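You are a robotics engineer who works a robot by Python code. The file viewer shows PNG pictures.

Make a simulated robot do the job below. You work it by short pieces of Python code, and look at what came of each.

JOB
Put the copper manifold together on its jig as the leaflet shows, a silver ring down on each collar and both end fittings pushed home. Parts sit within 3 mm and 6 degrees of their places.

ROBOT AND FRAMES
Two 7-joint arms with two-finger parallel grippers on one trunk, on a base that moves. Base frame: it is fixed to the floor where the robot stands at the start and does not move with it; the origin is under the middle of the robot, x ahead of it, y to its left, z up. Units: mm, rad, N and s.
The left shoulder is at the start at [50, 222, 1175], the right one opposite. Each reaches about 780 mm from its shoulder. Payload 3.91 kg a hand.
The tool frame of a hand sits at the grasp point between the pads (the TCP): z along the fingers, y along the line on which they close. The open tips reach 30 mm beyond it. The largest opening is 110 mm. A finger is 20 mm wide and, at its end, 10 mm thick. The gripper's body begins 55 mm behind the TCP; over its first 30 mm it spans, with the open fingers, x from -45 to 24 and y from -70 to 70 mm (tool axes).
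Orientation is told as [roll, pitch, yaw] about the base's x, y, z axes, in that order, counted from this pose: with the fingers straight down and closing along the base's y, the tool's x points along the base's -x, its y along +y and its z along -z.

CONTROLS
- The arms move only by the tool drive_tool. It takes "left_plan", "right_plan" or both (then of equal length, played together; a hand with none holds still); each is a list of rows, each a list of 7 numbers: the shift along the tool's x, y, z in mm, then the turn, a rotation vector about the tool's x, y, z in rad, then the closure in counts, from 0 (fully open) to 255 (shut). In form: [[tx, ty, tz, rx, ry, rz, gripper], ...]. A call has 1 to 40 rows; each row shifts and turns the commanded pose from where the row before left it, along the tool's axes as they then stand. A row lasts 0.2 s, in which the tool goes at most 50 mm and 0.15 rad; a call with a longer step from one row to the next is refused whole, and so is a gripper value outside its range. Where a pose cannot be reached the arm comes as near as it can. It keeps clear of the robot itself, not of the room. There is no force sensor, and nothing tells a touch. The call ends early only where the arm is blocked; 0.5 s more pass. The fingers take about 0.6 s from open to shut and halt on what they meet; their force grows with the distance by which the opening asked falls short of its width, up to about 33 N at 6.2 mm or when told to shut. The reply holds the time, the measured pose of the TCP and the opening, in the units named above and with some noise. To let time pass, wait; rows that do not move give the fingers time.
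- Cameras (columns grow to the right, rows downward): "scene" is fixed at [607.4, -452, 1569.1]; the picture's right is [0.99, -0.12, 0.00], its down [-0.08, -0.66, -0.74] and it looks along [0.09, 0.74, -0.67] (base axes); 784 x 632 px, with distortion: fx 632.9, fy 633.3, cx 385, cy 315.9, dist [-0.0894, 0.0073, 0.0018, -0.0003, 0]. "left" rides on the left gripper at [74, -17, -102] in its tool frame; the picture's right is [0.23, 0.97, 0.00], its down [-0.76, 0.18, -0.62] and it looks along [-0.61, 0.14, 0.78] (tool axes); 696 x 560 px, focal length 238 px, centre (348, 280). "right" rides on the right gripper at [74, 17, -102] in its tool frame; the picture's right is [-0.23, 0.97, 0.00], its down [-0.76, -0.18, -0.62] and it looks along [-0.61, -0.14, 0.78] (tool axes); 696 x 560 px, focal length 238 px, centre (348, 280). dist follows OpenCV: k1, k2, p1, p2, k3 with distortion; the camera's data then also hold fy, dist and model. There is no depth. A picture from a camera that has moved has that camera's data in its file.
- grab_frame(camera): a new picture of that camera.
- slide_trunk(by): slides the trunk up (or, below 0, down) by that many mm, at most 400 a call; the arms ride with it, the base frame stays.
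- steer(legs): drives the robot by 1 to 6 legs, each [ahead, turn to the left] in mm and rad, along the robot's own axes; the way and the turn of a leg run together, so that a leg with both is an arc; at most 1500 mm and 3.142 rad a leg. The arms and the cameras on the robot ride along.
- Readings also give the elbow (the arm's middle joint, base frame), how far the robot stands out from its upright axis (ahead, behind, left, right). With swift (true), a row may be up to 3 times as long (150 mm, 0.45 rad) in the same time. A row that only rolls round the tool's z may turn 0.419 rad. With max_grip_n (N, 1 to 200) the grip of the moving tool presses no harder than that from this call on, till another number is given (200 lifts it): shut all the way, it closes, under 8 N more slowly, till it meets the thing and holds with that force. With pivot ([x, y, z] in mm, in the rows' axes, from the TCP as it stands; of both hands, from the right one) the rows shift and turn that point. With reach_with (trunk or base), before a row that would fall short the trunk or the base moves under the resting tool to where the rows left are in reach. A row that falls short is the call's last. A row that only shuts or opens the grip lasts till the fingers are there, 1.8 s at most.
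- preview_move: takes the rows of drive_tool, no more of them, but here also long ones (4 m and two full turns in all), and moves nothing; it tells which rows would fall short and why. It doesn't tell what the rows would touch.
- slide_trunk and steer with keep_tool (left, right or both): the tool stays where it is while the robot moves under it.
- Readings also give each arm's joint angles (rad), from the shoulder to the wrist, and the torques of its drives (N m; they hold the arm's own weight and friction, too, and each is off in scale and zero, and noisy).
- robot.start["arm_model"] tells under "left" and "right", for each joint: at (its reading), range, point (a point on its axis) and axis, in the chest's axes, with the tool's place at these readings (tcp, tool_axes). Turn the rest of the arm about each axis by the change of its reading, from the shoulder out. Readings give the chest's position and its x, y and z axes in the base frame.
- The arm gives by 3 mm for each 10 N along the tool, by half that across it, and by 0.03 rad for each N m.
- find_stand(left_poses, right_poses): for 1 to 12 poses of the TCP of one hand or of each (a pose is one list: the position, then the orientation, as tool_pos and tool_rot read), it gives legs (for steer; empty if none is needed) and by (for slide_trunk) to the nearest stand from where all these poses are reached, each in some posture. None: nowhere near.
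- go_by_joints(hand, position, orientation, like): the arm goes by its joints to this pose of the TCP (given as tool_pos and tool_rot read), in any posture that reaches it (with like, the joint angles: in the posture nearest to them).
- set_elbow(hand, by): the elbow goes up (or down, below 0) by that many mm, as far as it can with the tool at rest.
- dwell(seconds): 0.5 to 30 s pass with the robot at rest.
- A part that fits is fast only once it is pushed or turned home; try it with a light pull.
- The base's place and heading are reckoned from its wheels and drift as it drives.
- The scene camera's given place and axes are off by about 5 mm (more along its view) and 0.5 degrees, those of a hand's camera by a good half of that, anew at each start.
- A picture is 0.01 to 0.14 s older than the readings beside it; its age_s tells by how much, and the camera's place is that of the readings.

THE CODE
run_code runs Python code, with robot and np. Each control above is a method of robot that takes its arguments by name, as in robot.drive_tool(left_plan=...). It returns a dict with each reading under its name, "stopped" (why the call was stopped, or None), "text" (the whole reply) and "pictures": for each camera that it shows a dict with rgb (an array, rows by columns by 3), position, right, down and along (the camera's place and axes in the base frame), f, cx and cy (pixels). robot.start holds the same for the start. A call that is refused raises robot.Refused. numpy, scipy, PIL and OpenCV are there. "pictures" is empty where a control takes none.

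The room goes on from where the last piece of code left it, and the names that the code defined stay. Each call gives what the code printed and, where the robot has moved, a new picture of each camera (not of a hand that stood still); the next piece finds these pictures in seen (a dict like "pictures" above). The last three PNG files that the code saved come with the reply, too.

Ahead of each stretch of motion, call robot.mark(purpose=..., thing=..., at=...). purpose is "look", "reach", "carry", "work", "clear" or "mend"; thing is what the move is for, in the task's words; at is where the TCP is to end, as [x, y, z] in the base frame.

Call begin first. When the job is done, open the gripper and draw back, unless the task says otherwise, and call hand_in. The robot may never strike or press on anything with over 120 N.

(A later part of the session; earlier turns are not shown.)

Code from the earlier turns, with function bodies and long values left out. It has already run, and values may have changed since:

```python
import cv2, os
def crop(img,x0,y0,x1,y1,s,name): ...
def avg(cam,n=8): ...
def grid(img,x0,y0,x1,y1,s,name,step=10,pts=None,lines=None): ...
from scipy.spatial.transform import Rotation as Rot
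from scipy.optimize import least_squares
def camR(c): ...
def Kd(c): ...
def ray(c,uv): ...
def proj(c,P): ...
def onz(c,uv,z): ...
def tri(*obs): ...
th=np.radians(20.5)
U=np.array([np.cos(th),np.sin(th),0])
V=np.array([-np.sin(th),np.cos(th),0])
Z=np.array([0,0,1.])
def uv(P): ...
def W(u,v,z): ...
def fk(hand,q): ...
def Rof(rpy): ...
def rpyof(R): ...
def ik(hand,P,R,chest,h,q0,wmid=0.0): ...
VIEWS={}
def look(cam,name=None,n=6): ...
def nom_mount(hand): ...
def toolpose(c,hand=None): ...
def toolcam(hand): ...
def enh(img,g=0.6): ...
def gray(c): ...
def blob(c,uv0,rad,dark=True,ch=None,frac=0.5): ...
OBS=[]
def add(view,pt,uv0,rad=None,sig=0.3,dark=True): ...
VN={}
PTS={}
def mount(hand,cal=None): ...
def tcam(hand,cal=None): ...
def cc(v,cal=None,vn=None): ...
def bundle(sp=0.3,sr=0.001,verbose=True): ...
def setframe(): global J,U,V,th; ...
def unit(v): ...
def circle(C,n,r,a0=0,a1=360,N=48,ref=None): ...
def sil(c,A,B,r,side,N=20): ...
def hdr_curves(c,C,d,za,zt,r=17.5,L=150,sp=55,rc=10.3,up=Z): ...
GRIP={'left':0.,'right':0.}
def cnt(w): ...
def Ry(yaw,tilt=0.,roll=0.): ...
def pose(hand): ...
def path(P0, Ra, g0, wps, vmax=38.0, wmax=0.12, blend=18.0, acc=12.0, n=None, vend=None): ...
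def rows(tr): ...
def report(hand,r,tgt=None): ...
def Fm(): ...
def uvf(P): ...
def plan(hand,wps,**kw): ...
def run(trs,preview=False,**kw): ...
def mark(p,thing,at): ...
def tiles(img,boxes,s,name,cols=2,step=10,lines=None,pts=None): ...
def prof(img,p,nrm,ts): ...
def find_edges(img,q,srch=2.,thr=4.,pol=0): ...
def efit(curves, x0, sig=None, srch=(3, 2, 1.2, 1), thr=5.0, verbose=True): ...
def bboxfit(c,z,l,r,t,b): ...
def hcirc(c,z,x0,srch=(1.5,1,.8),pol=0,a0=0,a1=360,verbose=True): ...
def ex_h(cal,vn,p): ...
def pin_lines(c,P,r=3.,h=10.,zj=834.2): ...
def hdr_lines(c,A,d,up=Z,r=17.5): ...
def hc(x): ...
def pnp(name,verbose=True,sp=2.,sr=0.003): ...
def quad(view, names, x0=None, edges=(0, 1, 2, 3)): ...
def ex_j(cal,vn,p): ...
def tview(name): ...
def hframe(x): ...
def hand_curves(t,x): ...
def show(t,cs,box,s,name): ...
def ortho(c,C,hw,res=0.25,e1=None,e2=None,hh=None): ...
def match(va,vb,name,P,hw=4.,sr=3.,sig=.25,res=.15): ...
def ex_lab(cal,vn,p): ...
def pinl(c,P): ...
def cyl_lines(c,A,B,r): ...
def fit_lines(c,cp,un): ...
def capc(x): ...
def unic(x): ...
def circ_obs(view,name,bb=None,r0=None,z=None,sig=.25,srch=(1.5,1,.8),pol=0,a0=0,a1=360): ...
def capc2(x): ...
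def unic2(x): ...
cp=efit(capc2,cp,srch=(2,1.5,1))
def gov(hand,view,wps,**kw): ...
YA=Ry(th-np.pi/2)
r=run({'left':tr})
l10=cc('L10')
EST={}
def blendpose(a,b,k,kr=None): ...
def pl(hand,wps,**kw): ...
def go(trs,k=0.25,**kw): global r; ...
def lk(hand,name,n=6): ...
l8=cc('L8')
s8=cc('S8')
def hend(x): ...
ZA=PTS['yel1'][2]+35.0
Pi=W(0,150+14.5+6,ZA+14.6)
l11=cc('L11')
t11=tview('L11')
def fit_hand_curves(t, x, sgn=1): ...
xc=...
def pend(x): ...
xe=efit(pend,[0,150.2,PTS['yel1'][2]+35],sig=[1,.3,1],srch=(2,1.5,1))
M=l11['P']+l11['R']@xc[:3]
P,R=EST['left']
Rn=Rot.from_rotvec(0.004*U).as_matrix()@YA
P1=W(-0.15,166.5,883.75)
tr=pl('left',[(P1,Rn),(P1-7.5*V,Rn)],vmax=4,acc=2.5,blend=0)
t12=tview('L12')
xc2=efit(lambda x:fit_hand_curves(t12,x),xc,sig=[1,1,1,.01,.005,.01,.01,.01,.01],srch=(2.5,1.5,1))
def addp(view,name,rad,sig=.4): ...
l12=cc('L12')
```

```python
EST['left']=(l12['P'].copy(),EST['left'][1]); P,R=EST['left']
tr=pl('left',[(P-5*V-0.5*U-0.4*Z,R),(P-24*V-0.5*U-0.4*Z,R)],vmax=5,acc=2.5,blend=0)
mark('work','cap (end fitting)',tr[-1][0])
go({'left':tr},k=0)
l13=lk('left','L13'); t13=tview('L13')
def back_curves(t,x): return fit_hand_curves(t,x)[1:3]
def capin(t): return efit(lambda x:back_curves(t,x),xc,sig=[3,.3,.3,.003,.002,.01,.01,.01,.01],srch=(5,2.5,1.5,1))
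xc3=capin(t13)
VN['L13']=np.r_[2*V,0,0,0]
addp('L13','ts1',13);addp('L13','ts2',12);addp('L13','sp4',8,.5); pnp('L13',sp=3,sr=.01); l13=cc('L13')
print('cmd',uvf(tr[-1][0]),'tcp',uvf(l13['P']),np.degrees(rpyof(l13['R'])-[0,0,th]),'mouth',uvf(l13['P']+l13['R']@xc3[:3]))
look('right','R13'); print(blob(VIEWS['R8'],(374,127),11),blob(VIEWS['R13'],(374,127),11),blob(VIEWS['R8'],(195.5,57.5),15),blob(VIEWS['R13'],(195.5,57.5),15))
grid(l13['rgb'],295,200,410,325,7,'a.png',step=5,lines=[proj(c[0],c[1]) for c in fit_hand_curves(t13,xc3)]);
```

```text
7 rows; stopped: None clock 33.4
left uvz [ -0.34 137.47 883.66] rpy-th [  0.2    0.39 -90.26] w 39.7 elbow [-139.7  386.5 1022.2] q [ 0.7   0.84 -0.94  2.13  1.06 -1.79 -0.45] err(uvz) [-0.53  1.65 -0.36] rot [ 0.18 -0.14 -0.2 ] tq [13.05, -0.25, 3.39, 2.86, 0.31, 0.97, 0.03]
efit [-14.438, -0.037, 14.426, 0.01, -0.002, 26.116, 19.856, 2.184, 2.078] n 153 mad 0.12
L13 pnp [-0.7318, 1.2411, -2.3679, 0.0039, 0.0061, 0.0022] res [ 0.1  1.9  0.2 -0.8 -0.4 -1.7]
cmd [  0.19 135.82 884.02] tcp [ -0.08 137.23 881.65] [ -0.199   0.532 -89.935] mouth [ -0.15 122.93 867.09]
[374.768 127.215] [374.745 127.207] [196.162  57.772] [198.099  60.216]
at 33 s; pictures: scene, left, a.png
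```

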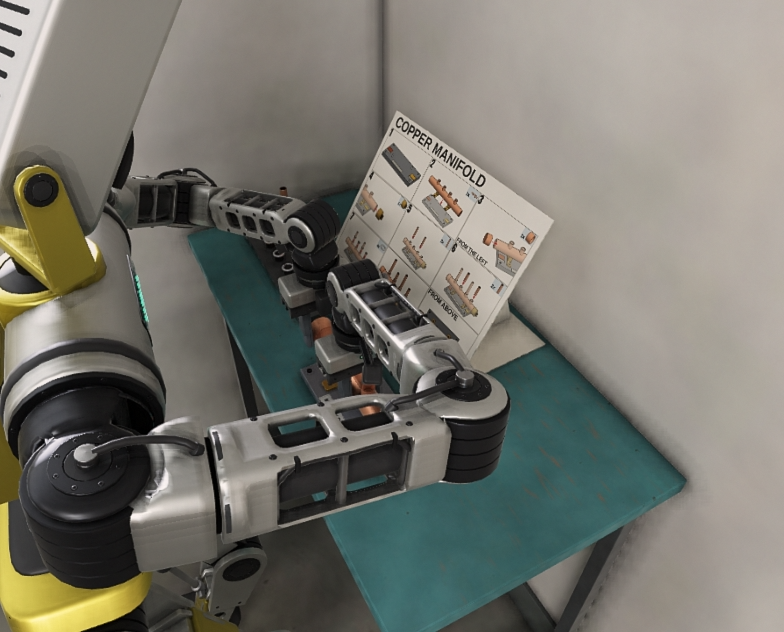

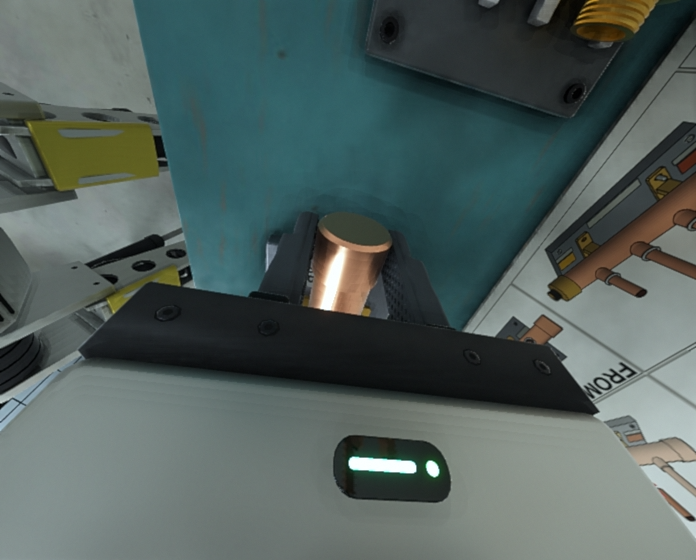

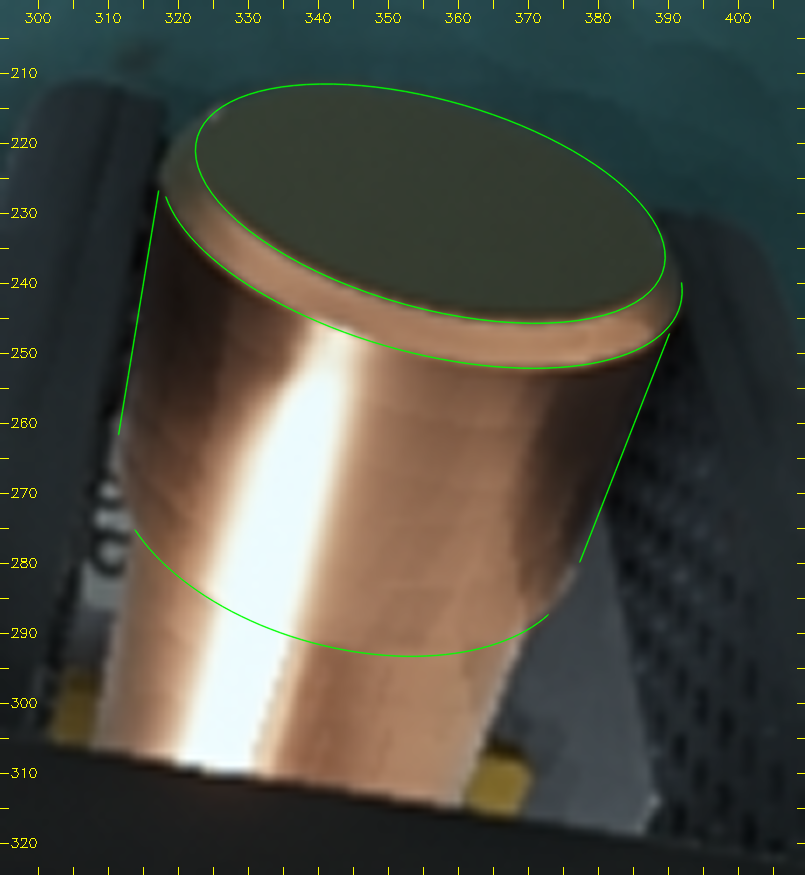

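```python
P,R=EST['left']
tr=pl('left',[(P-3*V,R)],vmax=2,acc=2,blend=0)
mark('work','cap (end fitting)',tr[-1][0])
go({'left':tr},k=0)
l14=lk('left','L14'); t14=tview('L14'); xc4=capin(t14)
look('right','R14'); print(blob(VIEWS['R14'],(374,127),11),blob(VIEWS['R14'],(198,60),15))
def shift(a,b,box):
    x0,y0,x1,y1=box; A=gray(VIEWS[a])[y0:y1,x0:x1]; B=gray(VIEWS[b])[y0-6:y1+6,x0-6:x1+6]
    A=cv2.resize(A,None,fx=8,fy=8,interpolation=cv2.INTER_CUBIC);B=cv2.resize(B,None,fx=8,fy=8,interpolation=cv2.INTER_CUBIC)
    m=cv2.matchTemplate(B,A,cv2.TM_CCOEFF_NORMED); _,sc,_,(x,y)=cv2.minMaxLoc(m); return (x/8-6,y/8-6,round(sc,2))
print('foot in left picture',shift('L13','L14',(361,303,374,314)),'ts1',shift('L13','L14',(375,15,402,46)),'ts2',shift('L13','L14',(560,78,590,108)))
print('right tq',r['right_joint torques'],r['right_tool_pos'])
tiles(None,[(295,200,410,325,VIEWS['L13']['rgb']),(295,200,410,325,VIEWS['L14']['rgb'])],6,'a.png',step=5)
```

```text
3 rows; stopped: None clock 34.1
left uvz [  0.04 137.49 883.71] rpy-th [  0.15   0.49 -90.27] w 40.0 elbow [-138.1  384.  1022.1] q [ 0.7   0.83 -0.94  2.13  1.06 -1.79 -0.46] err(uvz) [-0.15  4.67 -0.31] rot [ 0.29 -0.1  -0.22] tq [12.97, -1.48, 3.06, 3.66, 0.57, 1.82, 0.13]
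efit [-14.422, -0.019, 14.394, 0.011, -0.003, 26.116, 19.856, 2.184, 2.077] n 154 mad 0.12
[374.778 127.168] [198.069  60.387]
foot in left picture (0.0, 0.0, 0.99) ts1 (-0.875, 0.0, 0.97) ts2 (-0.5, -0.5, 0.93)
right tq [12.06, -2.1, 4.99, 2.0, 0.38, 0.76, -0.11] [657.9, 161.6, 872.3]
at 34 s; pictures: scene, a.png
```

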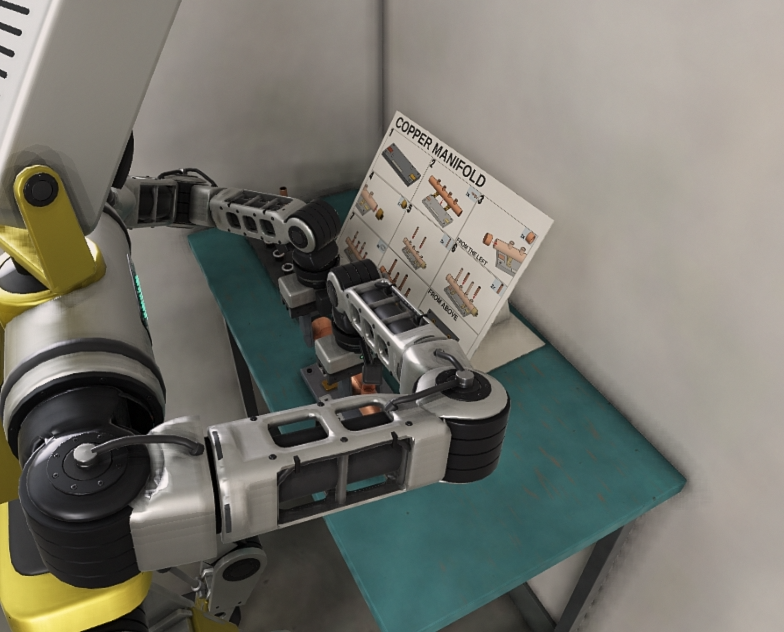

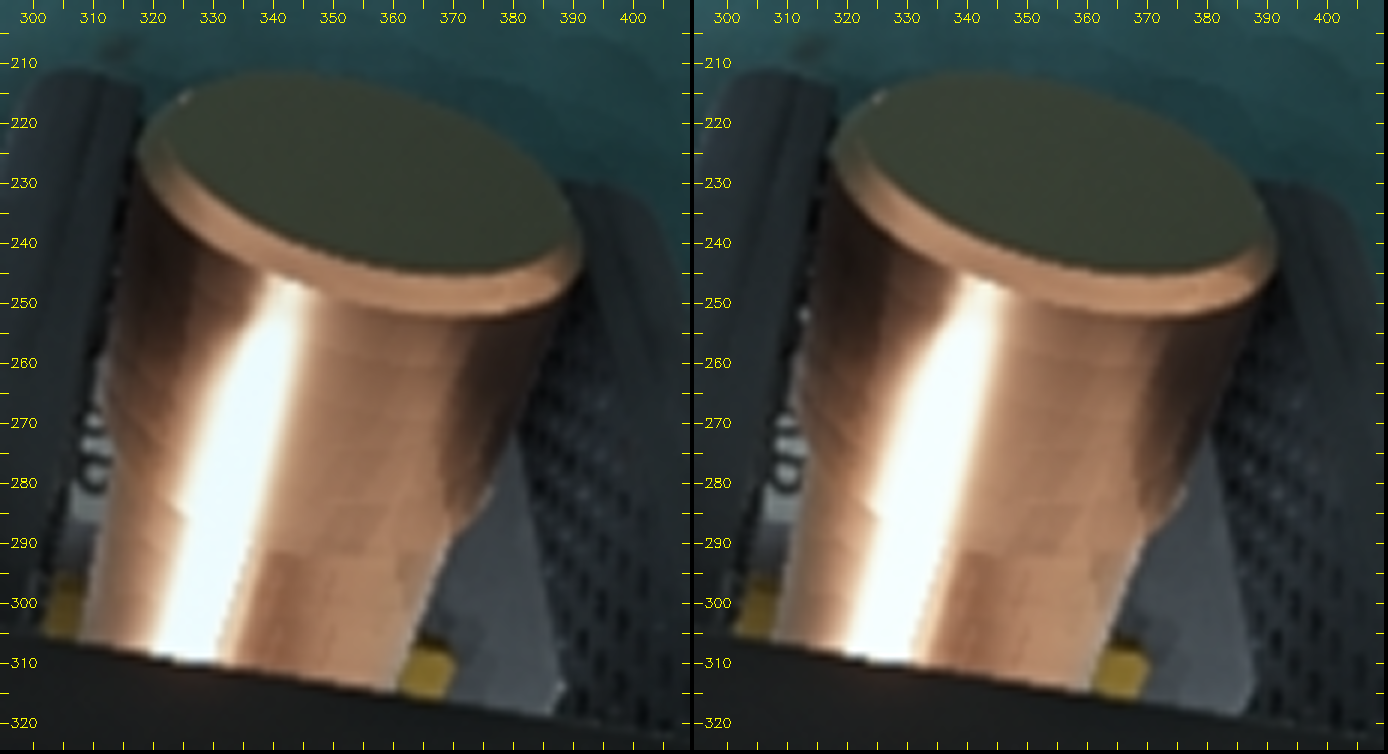

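```python
r1=cc('R1'); s0=cc('S0')
def inb(x): return [(r1,circle(W(cp[0],cp[1]+x[0],cp[3]),V,17.9,-150,-95,N=20)),(s0,circle(W(cp[0],cp[1]+x[0],cp[3]),V,17.9,140,215,N=20))]
ls=[proj(r1,circle(W(cp[0],cp[1]+d,cp[3]),V,17.9)) for d in (0,22,26)]
ls0=[proj(s0,circle(W(cp[0],cp[1]+d,cp[3]),V,17.9)) for d in (0,22,26)]
tiles(None,[(592,10,650,75,r1['rgb'],ls),(592,10,650,75,r1['rgb'],[]),(283,270,341,310,s0['rgb'],ls0),(283,270,341,310,s0['rgb'],[])],11,'a.png',step=5)
def wrench(hand,q,dt):
    ch=np.array(r['chest axes']).T; p,Rr,pts=fk(hand,q); Jm=[]
    for i in range(7):
        q2=np.array(q,float); q2[i]+=1e-4; p2,R2,_=fk(hand,q2); Jm.append(np.r_[(p2-p)/1e-4/1000,Rot.from_matrix(R2@Rr.T).as_rotvec()/1e-4])
    Jm=np.array(Jm); w=np.array([.5,.5,.25,.25,.08,.08,.04])
    A=np.vstack([Jm/w[:,None],np.c_[np.zeros((3,3)),np.eye(3)/.4]]); x=np.linalg.lstsq(A,np.r_[np.array(dt)/w,0,0,0],rcond=None)[0]
    return (Fm()@ch@x[:3]).round(1),(Fm()@ch@x[3:]).round(2)
base=np.array([11.13,2.0,3.56,2.71,-0.18,0.07,0.03])
print(wrench('left',r['left_joint angles'],np.array(r['left_joint torques'])-base))
```

```text
(array([  2.1, -10.1,  -0.8]), array([0.04, 0.32, 0.1 ]))
at 34 s; pictures: a.png
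```

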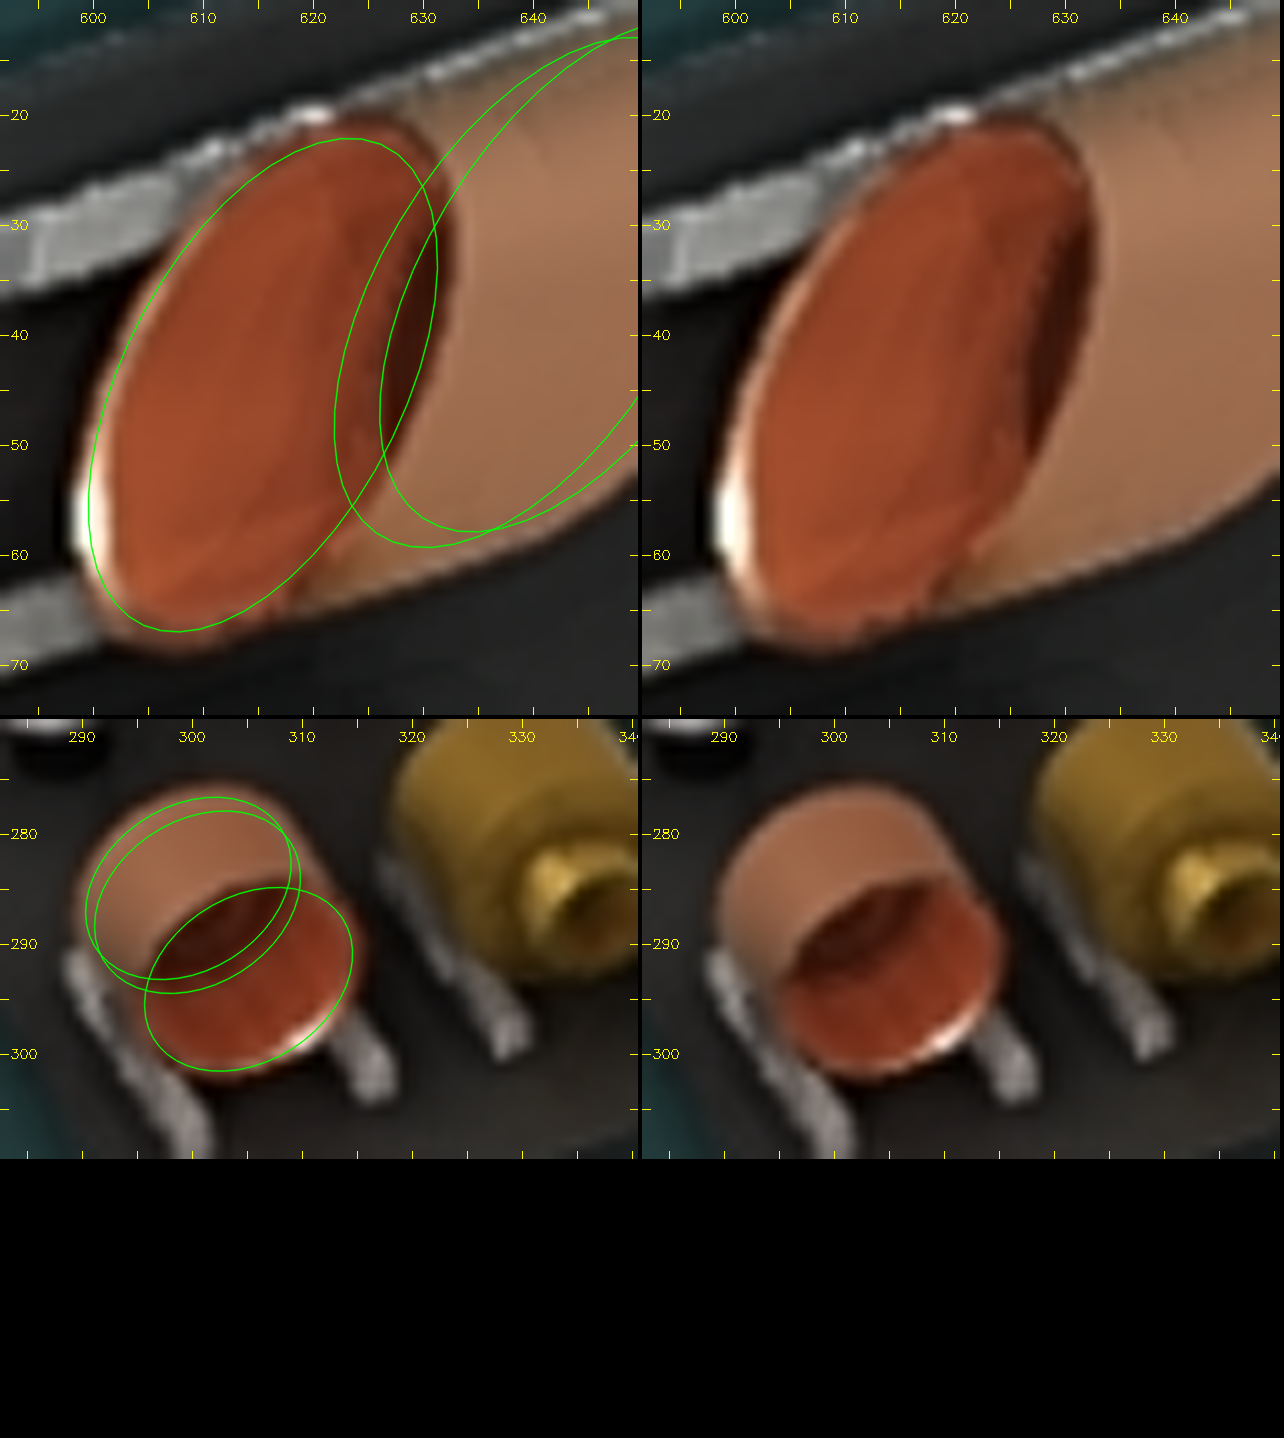

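```python
P,R=EST['left']
tr=pl('left',[(P+7.7*V,R)],vmax=4,acc=3,blend=0)
mark('work','cap (end fitting)',tr[-1][0])
go({'left':tr},k=0)
l15=lk('left','L15'); look('right','R15'); print(blob(VIEWS['R15'],(374,127),11),blob(VIEWS['R15'],(197,58),15))
print('foot in left picture',shift('L14','L15',(361,303,374,314)),'ts1',shift('L14','L15',(375,15,402,46)),'cap',shift('L14','L15',(325,212,388,255)))
print(wrench('left',r['left_joint angles'],np.array(r['left_joint torques'])-base))
tiles(None,[(295,200,410,325,VIEWS['L14']['rgb']),(295,200,410,325,VIEWS['L15']['rgb'])],6,'a.png',step=5)
```

```text
3 rows; stopped: None clock 35.0
left uvz [  0.46 140.09 885.05] rpy-th [  0.25   0.02 -90.21] w 39.6 elbow [-141.7  388.2 1023. ] q [ 0.7   0.85 -0.93  2.13  1.07 -1.78 -0.46] err(uvz) [ 0.27 -0.42  1.03] rot [-0.19 -0.2  -0.15] tq [11.28, 2.13, 3.63, 2.47, -0.07, 0.01, -0.01]
[374.72  127.207] [196.436  58.594]
foot in left picture (-0.625, 0.875, 0.99) ts1 (-1.25, 6.0, 0.93) cap (0.0, -0.125, 1.0)
(array([0.6, 0.5, 0.3]), array([-0.08,  0.23, -0.04]))
at 35 s; pictures: scene, a.png
```

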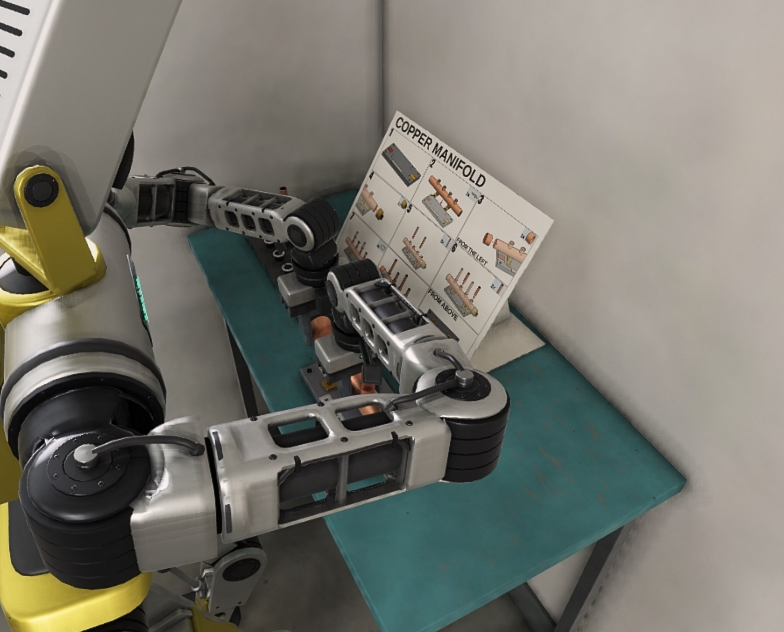

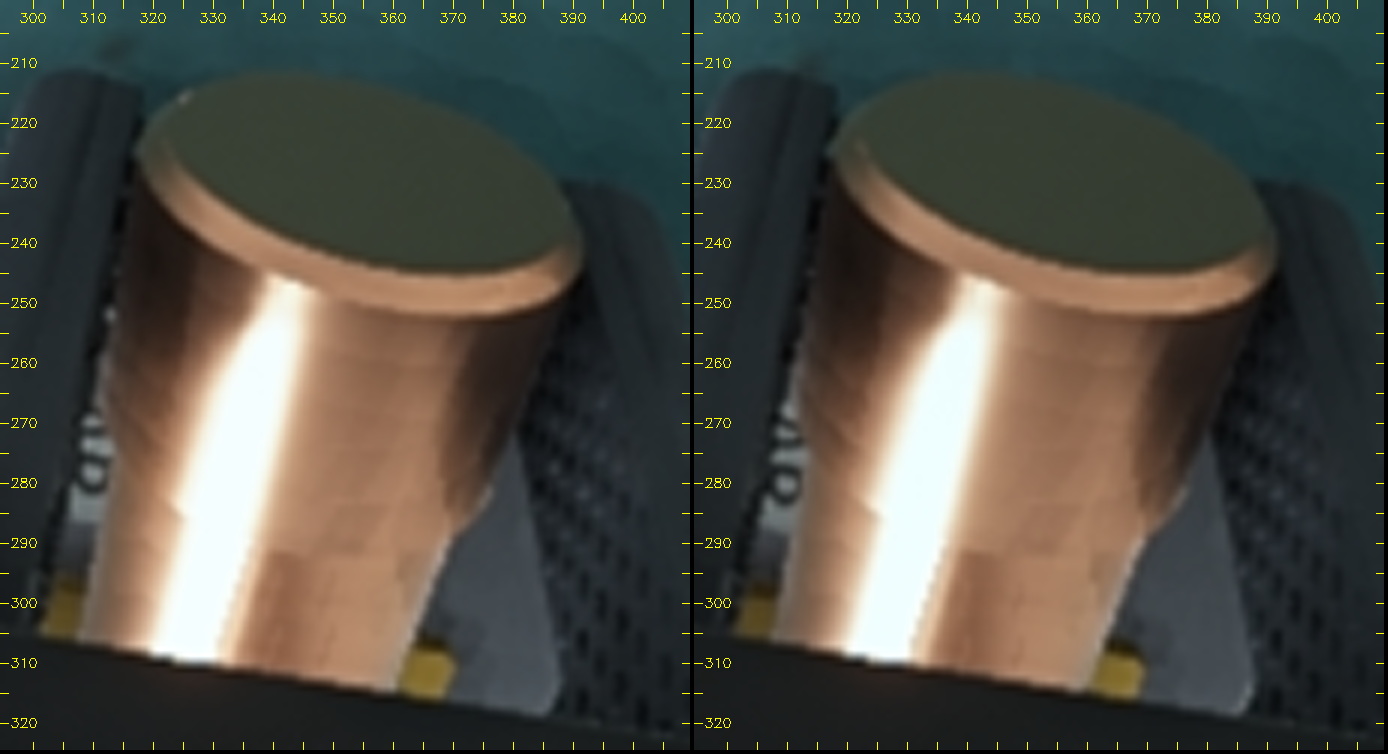

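```python
P,R=EST['left']; Rcap=R.copy(); Pcap=P-3*V   # pose at which the cap just bottoms
tr=pl('left',[(P-3*V,R),(P-15*V,Rot.from_rotvec(0.010*U).as_matrix()@R)],vmax=4,acc=3,blend=0)
mark('work','cap (end fitting)',Pcap)
go({'left':tr},k=0); EST['left']=(tr[-1][0],tr[-1][1])
l16=lk('left','L16'); look('right','R16'); print(blob(VIEWS['R16'],(374,127),11),blob(VIEWS['R16'],(198,60),15))
print('foot in left picture',shift('L14','L16',(361,303,374,314)),'ts1',shift('L14','L16',(375,15,402,46)),'cap',shift('L14','L16',(325,212,388,255)))
print(wrench('left',r['left_joint angles'],np.array(r['left_joint torques'])-base))
tiles(None,[(295,200,410,325,VIEWS['L14']['rgb']),(295,200,410,325,VIEWS['L16']['rgb'])],6,'a.png',step=5)
```

```text
5 rows; stopped: None clock 36.3
left uvz [  1.   134.4  883.31] rpy-th [ -0.05   2.14 -89.81] w 40.3 elbow [-134.7  377.5 1016.7] q [ 0.72  0.8  -0.95  2.12  1.05 -1.83 -0.44] err(uvz) [ 0.81  8.88 -0.71] rot [1.36 0.1  0.25] tq [13.41, -4.11, 3.41, 4.77, 1.02, 3.78, 0.11]
[374.712 127.269] [198.301  60.509]
foot in left picture (-0.875, 1.0, 0.99) ts1 (0.875, -1.125, 0.93) cap (2.0, -4.125, 0.94)
(array([  3.5, -17.4,  -1.9]), array([-0.5 ,  0.2 ,  0.08]))
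at 36 s; pictures: scene, left, a.png
```

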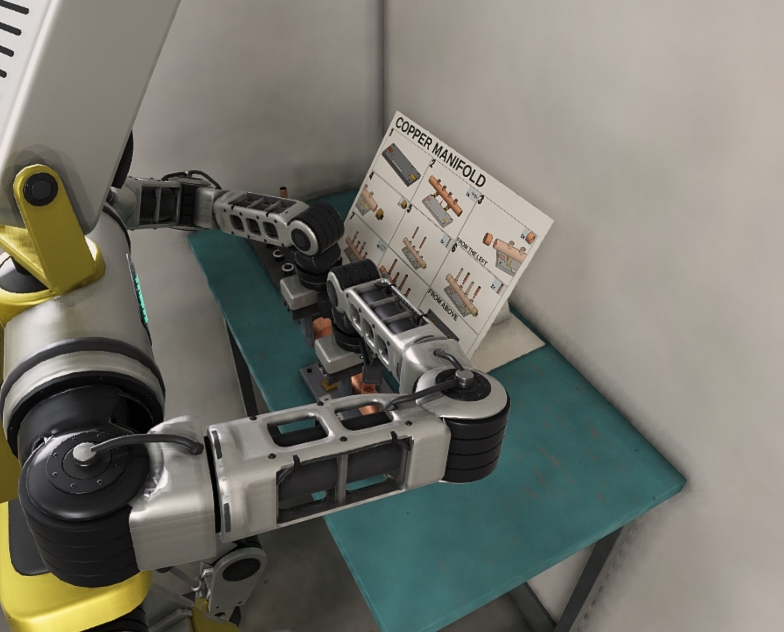

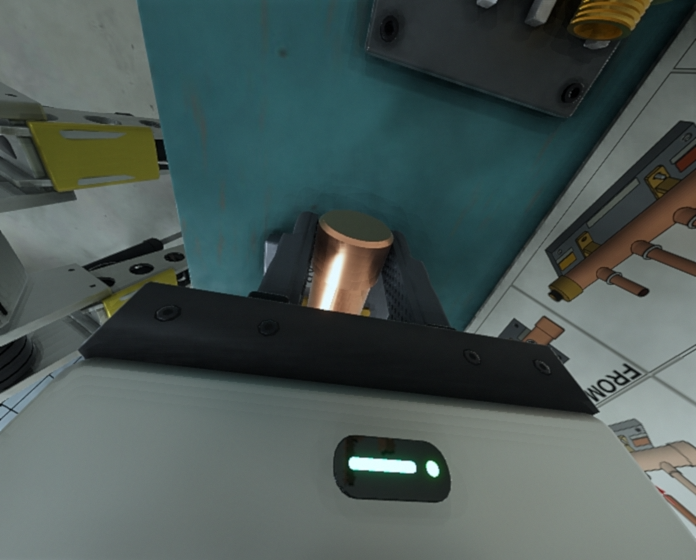

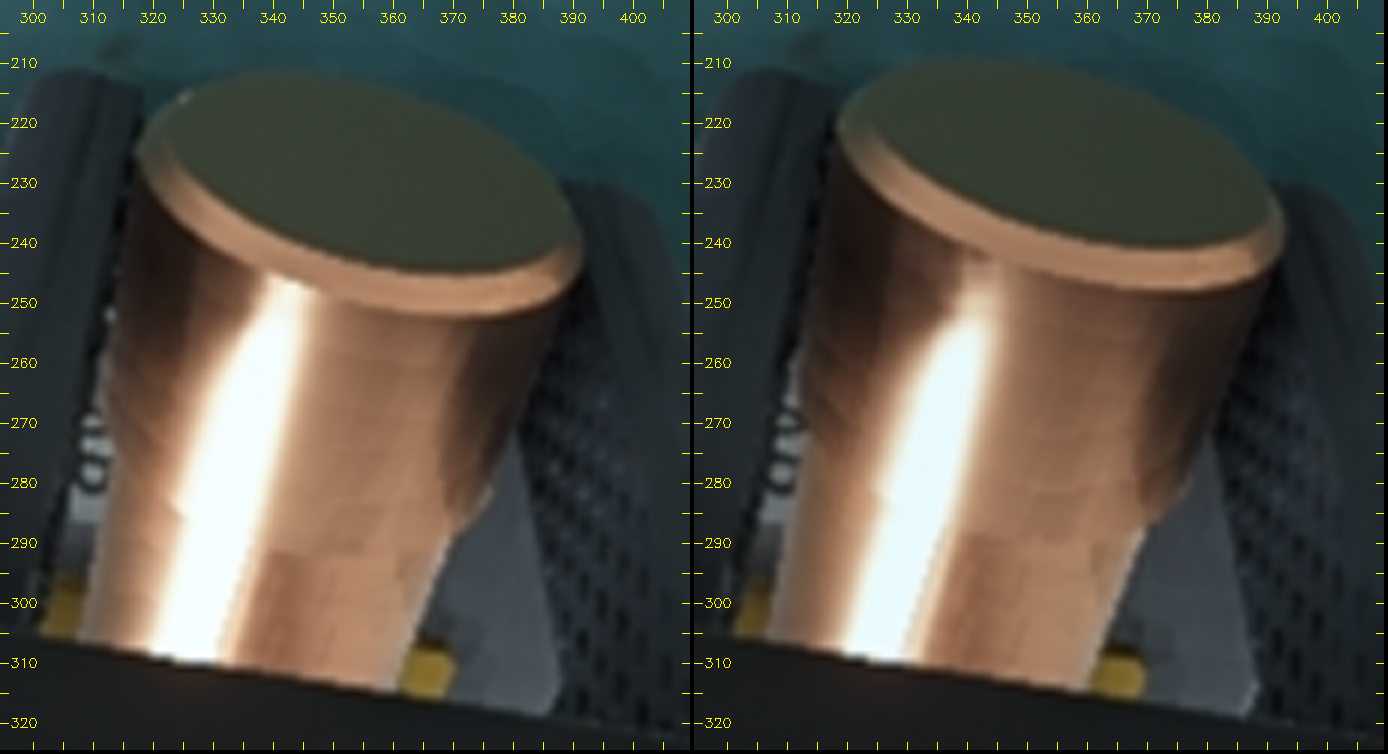

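```python
s0=cc('S0')
# leaflet plane from its corners (scene picture) : bottom corners on the table, top corners by a square sheet
bl=onz(s0,(331.5,250),PTS['sp2'][2]+1); br=onz(s0,(453.7,387.5),PTS['sp2'][2]+1)
e1=unit(br-bl); nh=np.cross(Z,e1)
def on_plane(c,p,P0,n):
    o,v=ray(c,p); return o+v*((P0-o)@n)/(v@n)
tl=on_plane(s0,(396.7,110.3),bl,e1); trr=on_plane(s0,(553.7,220.8),br,e1); print(uvf(bl),uvf(br),uvf(tl),uvf(trr))
LN=unit(np.cross(e1,(tl+trr-bl-br))); LP=(bl+br)/2; print(Fm()@LN)
def track_rel(va,vb,regions,sp=3,sr=.03):
    a=cc(va); A=gray(a).astype(np.uint8); B=gray(VIEWS[vb]); B=np.clip(B*A.mean()/B.mean(),0,255).astype(np.uint8); P3=[];Q=[]
    for (x0,y0,x1,y1),pl_ in regions:
        m=np.zeros_like(A); m[y0:y1,x0:x1]=1; p=cv2.goodFeaturesToTrack(A,25,.08,6,mask=m)
        q,st,er=cv2.calcOpticalFlowPyrLK(A,B,p,None,winSize=(15,15),maxLevel=2)
        for pp,qq,s_ in zip(p[:,0],q[:,0],st[:,0]):
            if s_: P3.append(on_plane(a,pp,*pl_)); Q.append(qq)
    VIEWS[vb]['_tp']=(a['P'],a['R'])
    f=lambda x:np.r_[((proj(cc(vb,None,{vb:x}),P3)-Q)/.3).ravel(),x/[sp,sp,sp,sr,sr,sr]]
    s=least_squares(f,np.zeros(6),loss='cauchy'); VN[vb]=s.x; print(vb,'rel',(Fm()@s.x[:3]).round(2),np.degrees(Fm()@s.x[3:]).round(2),'n',len(Q),'mad',np.median(np.abs(s.fun)).round(2))
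VIEWS['L13']['_tp']=(W(0,137.4,883.9),Rot.from_rotvec(np.radians(.39)*U).as_matrix()@YA); VN.pop('L13')
zt=PTS['sp2'][2]; ztr=PTS['ts1'][2]
regs=[((545,120,690,310),(LP,LN)),((590,355,690,470),(LP,LN)),((375,15,402,46),(ztr*Z,Z)),((560,78,590,108),(ztr*Z,Z)),((274,46,290,62),(zt*Z,Z)),((308,205,318,210),(zt*Z,Z))]
for v in ('L14','L15','L16'): track_rel('L13',v,regs[:5])
for v in ('L13','L14','L15','L16'):
    t=tview(v); c=cc(v); x0=xc.copy()
    if v=='L16': x0[0]+=2.3
    x=efit(lambda x:back_curves(t,x),x0,sig=[3,.5,.5,.02,.005,.01,.01,.01,.01],srch=(3,1.5,1),verbose=False)
    d=unit([1,x[4],x[3]]); print(v,x[:5].round(3),'back of cap',uvf(c['P']+c['R']@(x[:3]+28.3*d)))
```

```text
[126.29 393.4  821.05] [148.3  -29.34 821.05] [ 275.8   401.18 1081.24] [ 295.93  -21.65 1082.68]
[-0.868 -0.045  0.495]
L14 rel [ 0.37 -0.04  0.01] [ 0.08  0.04 -0.03] n 64 mad 0.13
L15 rel [0.17 2.54 0.05] [-0.28 -0.04 -0.03] n 64 mad 0.21
L16 rel [ 0.81 -2.34 -0.04] [1.64 0.39 0.35] n 64 mad 0.3
L13 [-14.418  -0.053  14.373   0.01   -0.002] back of cap [ -0.12 151.38 869.33]
L14 [-14.402  -0.039  14.348   0.011  -0.003] back of cap [  0.25 151.37 869.37]
L15 [-14.5     0.028  14.573   0.011  -0.002] back of cap [  0.15 153.77 869.09]
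L16 [-12.802  -0.016  14.273   0.037   0.004] back of cap [  0.72 151.07 869.1 ]
at 36 s; pictures: none, as the robot has not moved
```

```python
P,R=EST['left']; Rn=Rot.from_rotvec(0.008*U).as_matrix()@R
tr=pl('left',[(P+13.2*V,Rn)],vmax=5,acc=3,blend=0)
mark('work','cap (end fitting)',tr[-1][0])
go({'left':tr},k=0); EST['left']=(tr[-1][0],tr[-1][1])
l17=lk('left','L17'); look('right','R17'); print('header in right picture',blob(VIEWS['R17'],(197,59),15))
print(wrench('left',r['left_joint angles'],np.array(r['left_joint torques'])-base))
track_rel('L13','L17',regs[:5])
def capback(v,x0):
    t=tview(v); c=cc(v); x=efit(lambda x:back_curves(t,x),x0,sig=[3,.5,.5,.02,.005,.01,.01,.01,.01],srch=(3,1.5,1),verbose=False)
    d=unit([1,x[4],x[3]]); print(v,x[:5].round(3),'back of cap',uvf(c['P']+c['R']@(x[:3]+28.3*d))); return x
x0=xc.copy(); x0[0]+=1.6; x0[3]=.03; x17=capback('L17',x0)
```

```text
4 rows; stopped: None clock 37.3
left uvz [  1.1  139.08 883.68] rpy-th [  0.12   1.14 -89.89] w 39.7 elbow [-139.6  384.1 1020.2] q [ 0.71  0.83 -0.94  2.13  1.06 -1.8  -0.45] err(uvz) [ 0.91  0.36 -0.34] rot [-0.09 -0.07  0.16] tq [11.81, 2.25, 3.75, 2.3, -0.25, -0.02, 0.01]
header in right picture [196.389  58.726]
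(array([1.5, 0.5, 0.5]), array([ 0.02,  0.24, -0.02]))
L17 rel [ 0.77  1.59 -0.03] [0.7  0.15 0.22] n 64 mad 0.16
L17 [-12.539   0.002  14.126   0.032   0.002] back of cap [  0.74 155.02 869.14]
at 37 s; pictures: scene, left
```

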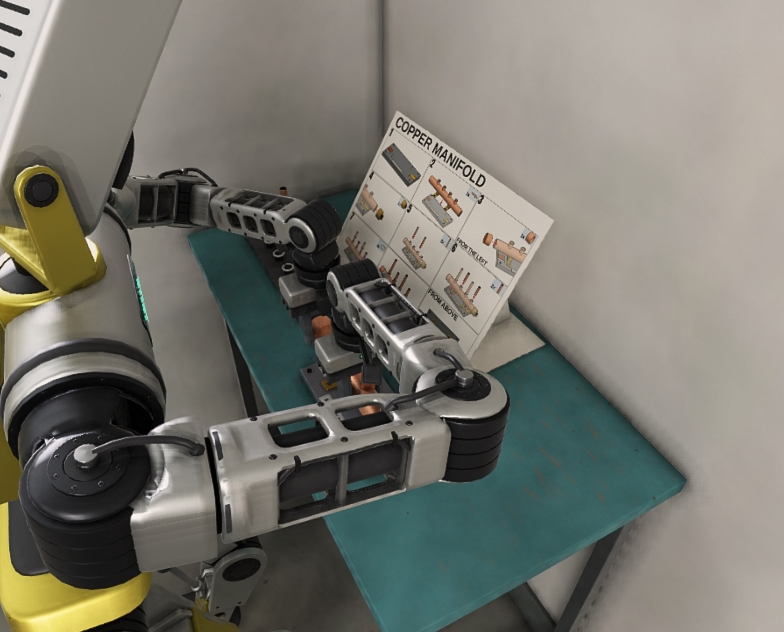

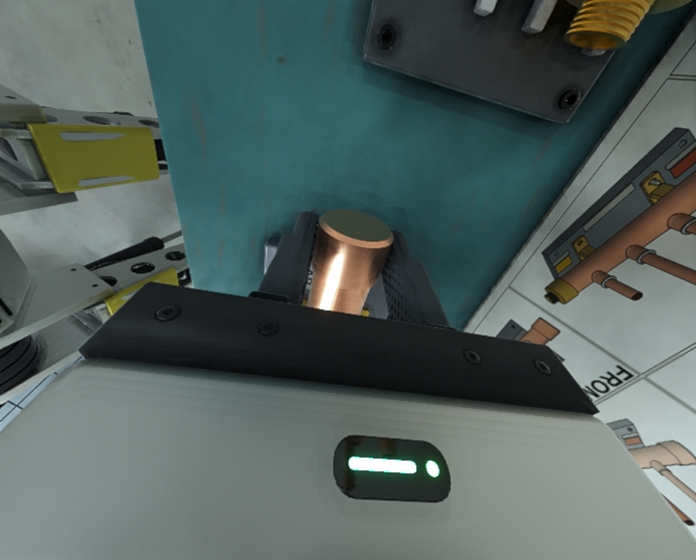

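```python
c=cc('L17'); EST['left']=(c['P'].copy(),c['R'].copy()); P,R=EST['left']; print(uvf(P))
P1=W(0.15,uvf(P)[1]+26,uvf(P)[2]); Ph=W(0.15,135.2,uvf(P)[2])
mark('work','cap (end fitting)',Ph)
t1=pl('left',[(P1,R)],vmax=10,acc=6,blend=0)
t2=path(P1,R,255,[(P1-9*V,R)],vmax=4,acc=3,blend=0,vend=50)
t3=path(P1-9*V,R,255,[(Ph-3.5*V,R)],vmax=6,acc=50,blend=0,vend=3)
tr=t1+t2[1:]+t3[1:]
go({'left':tr},k=0); EST['left']=(tr[-1][0],tr[-1][1])
l18=lk('left','L18'); look('right','R18'); print('header in right picture',blob(VIEWS['R18'],(197,59),15))
print(wrench('left',r['left_joint angles'],np.array(r['left_joint torques'])-base))
track_rel('L13','L18',regs[:5]); x18=capback('L18',x17)
```

```text
[  0.77 138.99 883.87]
13 rows; stopped: None clock 40.1
left uvz [ -0.58 134.21 883.72] rpy-th [  0.16   1.77 -89.82] w 39.7 elbow [-136.5  380.4 1019.9] q [ 0.72  0.81 -0.95  2.13  1.04 -1.82 -0.44] err(uvz) [-0.73  2.51 -0.15] rot [ 0.69 -0.3  -0.04] tq [12.82, -1.21, 3.23, 3.25, 0.55, 1.72, 0.08]
header in right picture [198.378  60.283]
(array([ 2.9, -9.1, -1. ]), array([-0.05,  0.52,  0.06]))
L18 rel [ 0.21 -2.44 -0.26] [1.41 0.14 0.34] n 64 mad 0.3
L18 [-12.556  -0.011  14.079   0.033   0.002] back of cap [  0.14 151.15 869.12]
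at 40 s; pictures: scene, left
```

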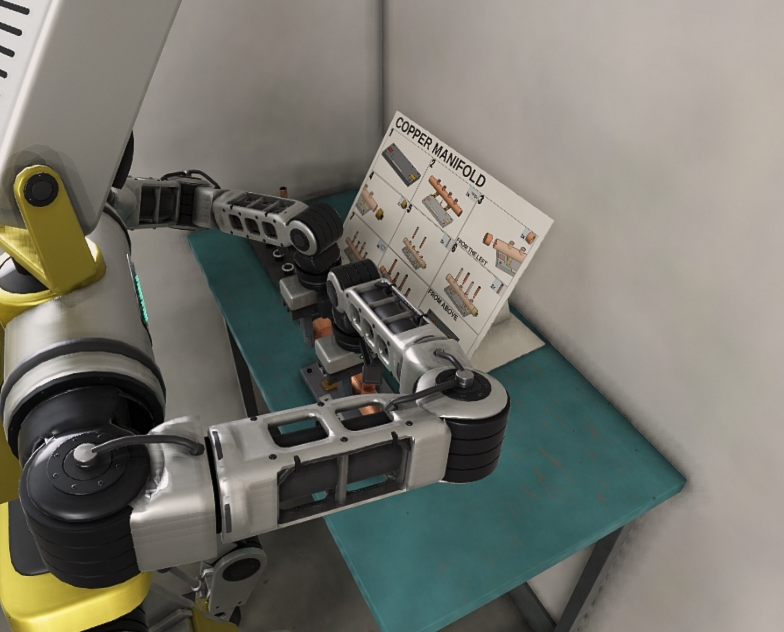

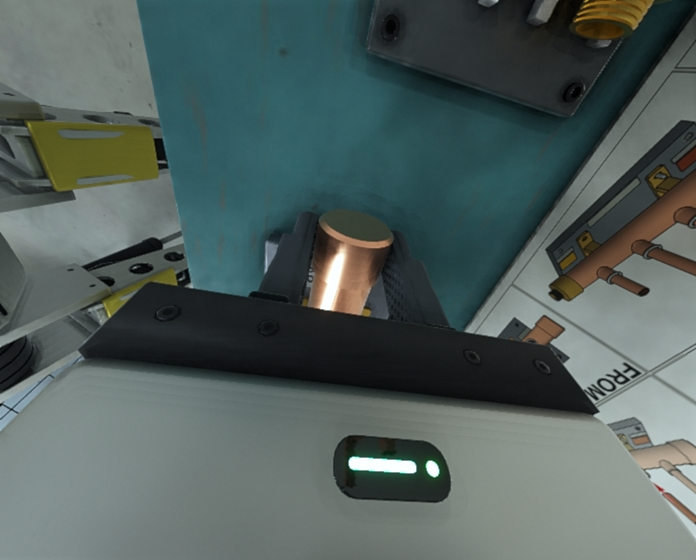

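```python
P,R=EST['left']; z0=883.7
mark('work','cap (end fitting)',W(0,161,z0))
tr=[(P,R,255),(P,R,cnt(50))]
tr+=path(P,R,cnt(50),[(W(0.2,168,z0),YA)],vmax=16,acc=9,blend=0)[1:]
tr+=[(W(0.2,168,z0),YA,cnt(4))]
Rp=Rot.from_rotvec(-np.radians(1.5)*U).as_matrix()@YA
tr+=path(W(0.2,168,z0),YA,cnt(4),[(W(0.2,162,z0),YA),(W(0.2,147,z0),Rp)],vmax=5,acc=3,blend=0)[1:]
go({'left':tr},k=0); EST['left']=(tr[-1][0],tr[-1][1])
l19=lk('left','L19'); look('right','R19'); print('header in right picture',blob(VIEWS['R19'],(197,59),15),blob(VIEWS['R19'],(374,127),11))
print(wrench('left',r['left_joint angles'],np.array(r['left_joint torques'])-base))
look('scene','S19',8)
grid(VIEWS['S19']['rgb'],285,290,375,400,8,'a.png',step=5);
```

```text
12 rows; stopped: None clock 44.3
left uvz [  0.45 162.24 883.41] rpy-th [ -0.01   0.23 -89.59] w 3.5 elbow [-155.2  399.1 1030.5] q [ 0.68  0.91 -0.9   2.14  1.09 -1.75 -0.5 ] err(uvz) [ 0.25 15.24 -0.29] rot [1.73 0.01 0.41] tq [12.76, -8.0, 2.95, 7.29, 2.65, 6.12, 0.11]
header in right picture [198.257  60.48 ] [374.596 127.246]
(array([  2.2, -27.4,  -3.4]), array([-1.37,  0.02,  0.08]))
at 44 s; pictures: scene, left, a.png
```

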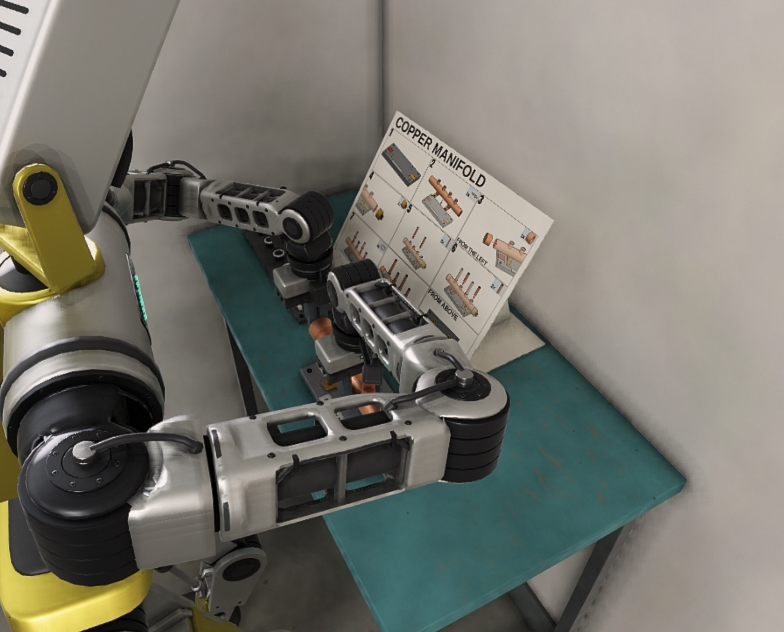

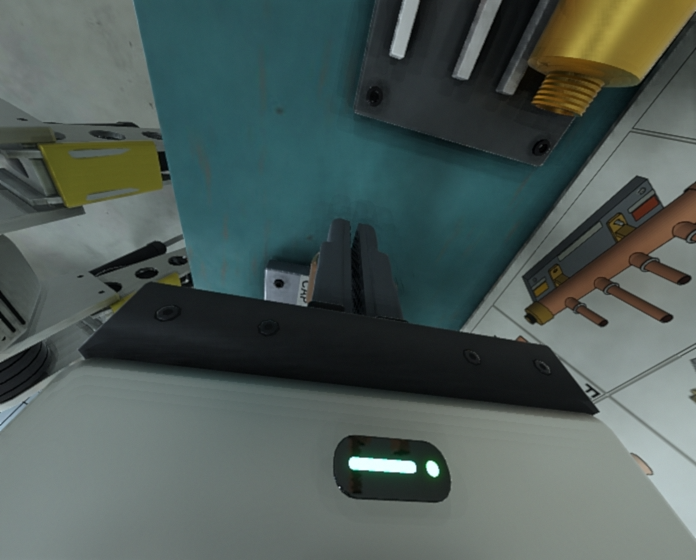

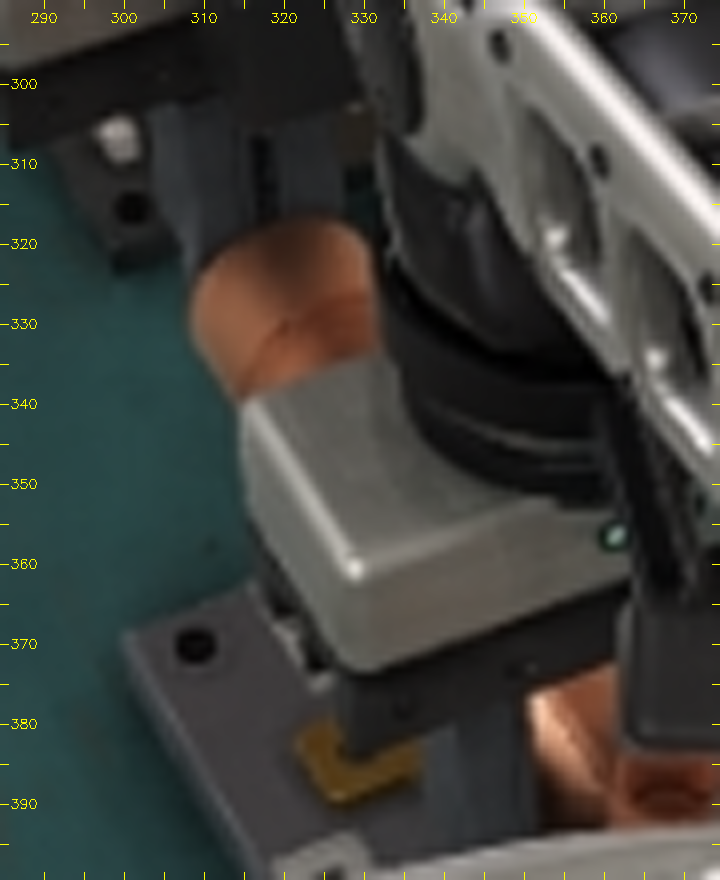

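```python
P,R=EST['left']
mark('work','cap (end fitting)',W(0,138.5,z0))
tr=path(P,R,cnt(4),[(W(0.2,166,z0),YA)],vmax=10,acc=7,blend=0)
tr+=[(W(0.2,166,z0),YA,cnt(49))]
tr+=path(W(0.2,166,z0),YA,cnt(49),[(W(0.0,138.5,z0),YA)],vmax=14,acc=9,blend=0)[1:]
tr+=[(W(0,138.5,z0),YA,255)]
tr+=path(W(0,138.5,z0),YA,255,[(W(0,141.7,z0),YA)],vmax=2,acc=2,blend=0)[1:]
go({'left':tr},k=0); EST['left']=(tr[-1][0],tr[-1][1])
l20=lk('left','L20'); look('right','R20'); print('header in right picture',blob(VIEWS['R20'],(197,59),15))
print(wrench('left',r['left_joint angles'],np.array(r['left_joint torques'])-base))
track_rel('L13','L20',regs[:5]); x20=capback('L20',xc)
t=tview('L20'); grid(t['rgb'],295,200,410,325,6,'a.png',step=5,lines=[proj(c[0],c[1]) for c in fit_hand_curves(t,x20)]);
```

```text
13 rows; stopped: None clock 48.0
left uvz [ -0.38 140.7  882.8 ] rpy-th [  0.16   0.03 -90.05] w 40.0 elbow [-143.   386.8 1022.8] q [ 0.7   0.85 -0.93  2.14  1.07 -1.78 -0.46] err(uvz) [-0.38 -1.   -0.9 ] rot [ 0.03 -0.16 -0.05] tq [11.23, 2.37, 3.68, 2.72, -0.02, -0.03, 0.01]
header in right picture [196.4   57.92]
(array([-0.3,  1. ,  0.9]), array([-0.16,  0.12, -0.02]))
L20 rel [-0.49  3.41 -0.35] [-0.28 -0.05  0.17] n 64 mad 0.23
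L20 [-14.406  -0.035  14.23    0.003   0.   ] back of cap [ -0.55 154.73 869.25]
at 48 s; pictures: scene, left, a.png
```

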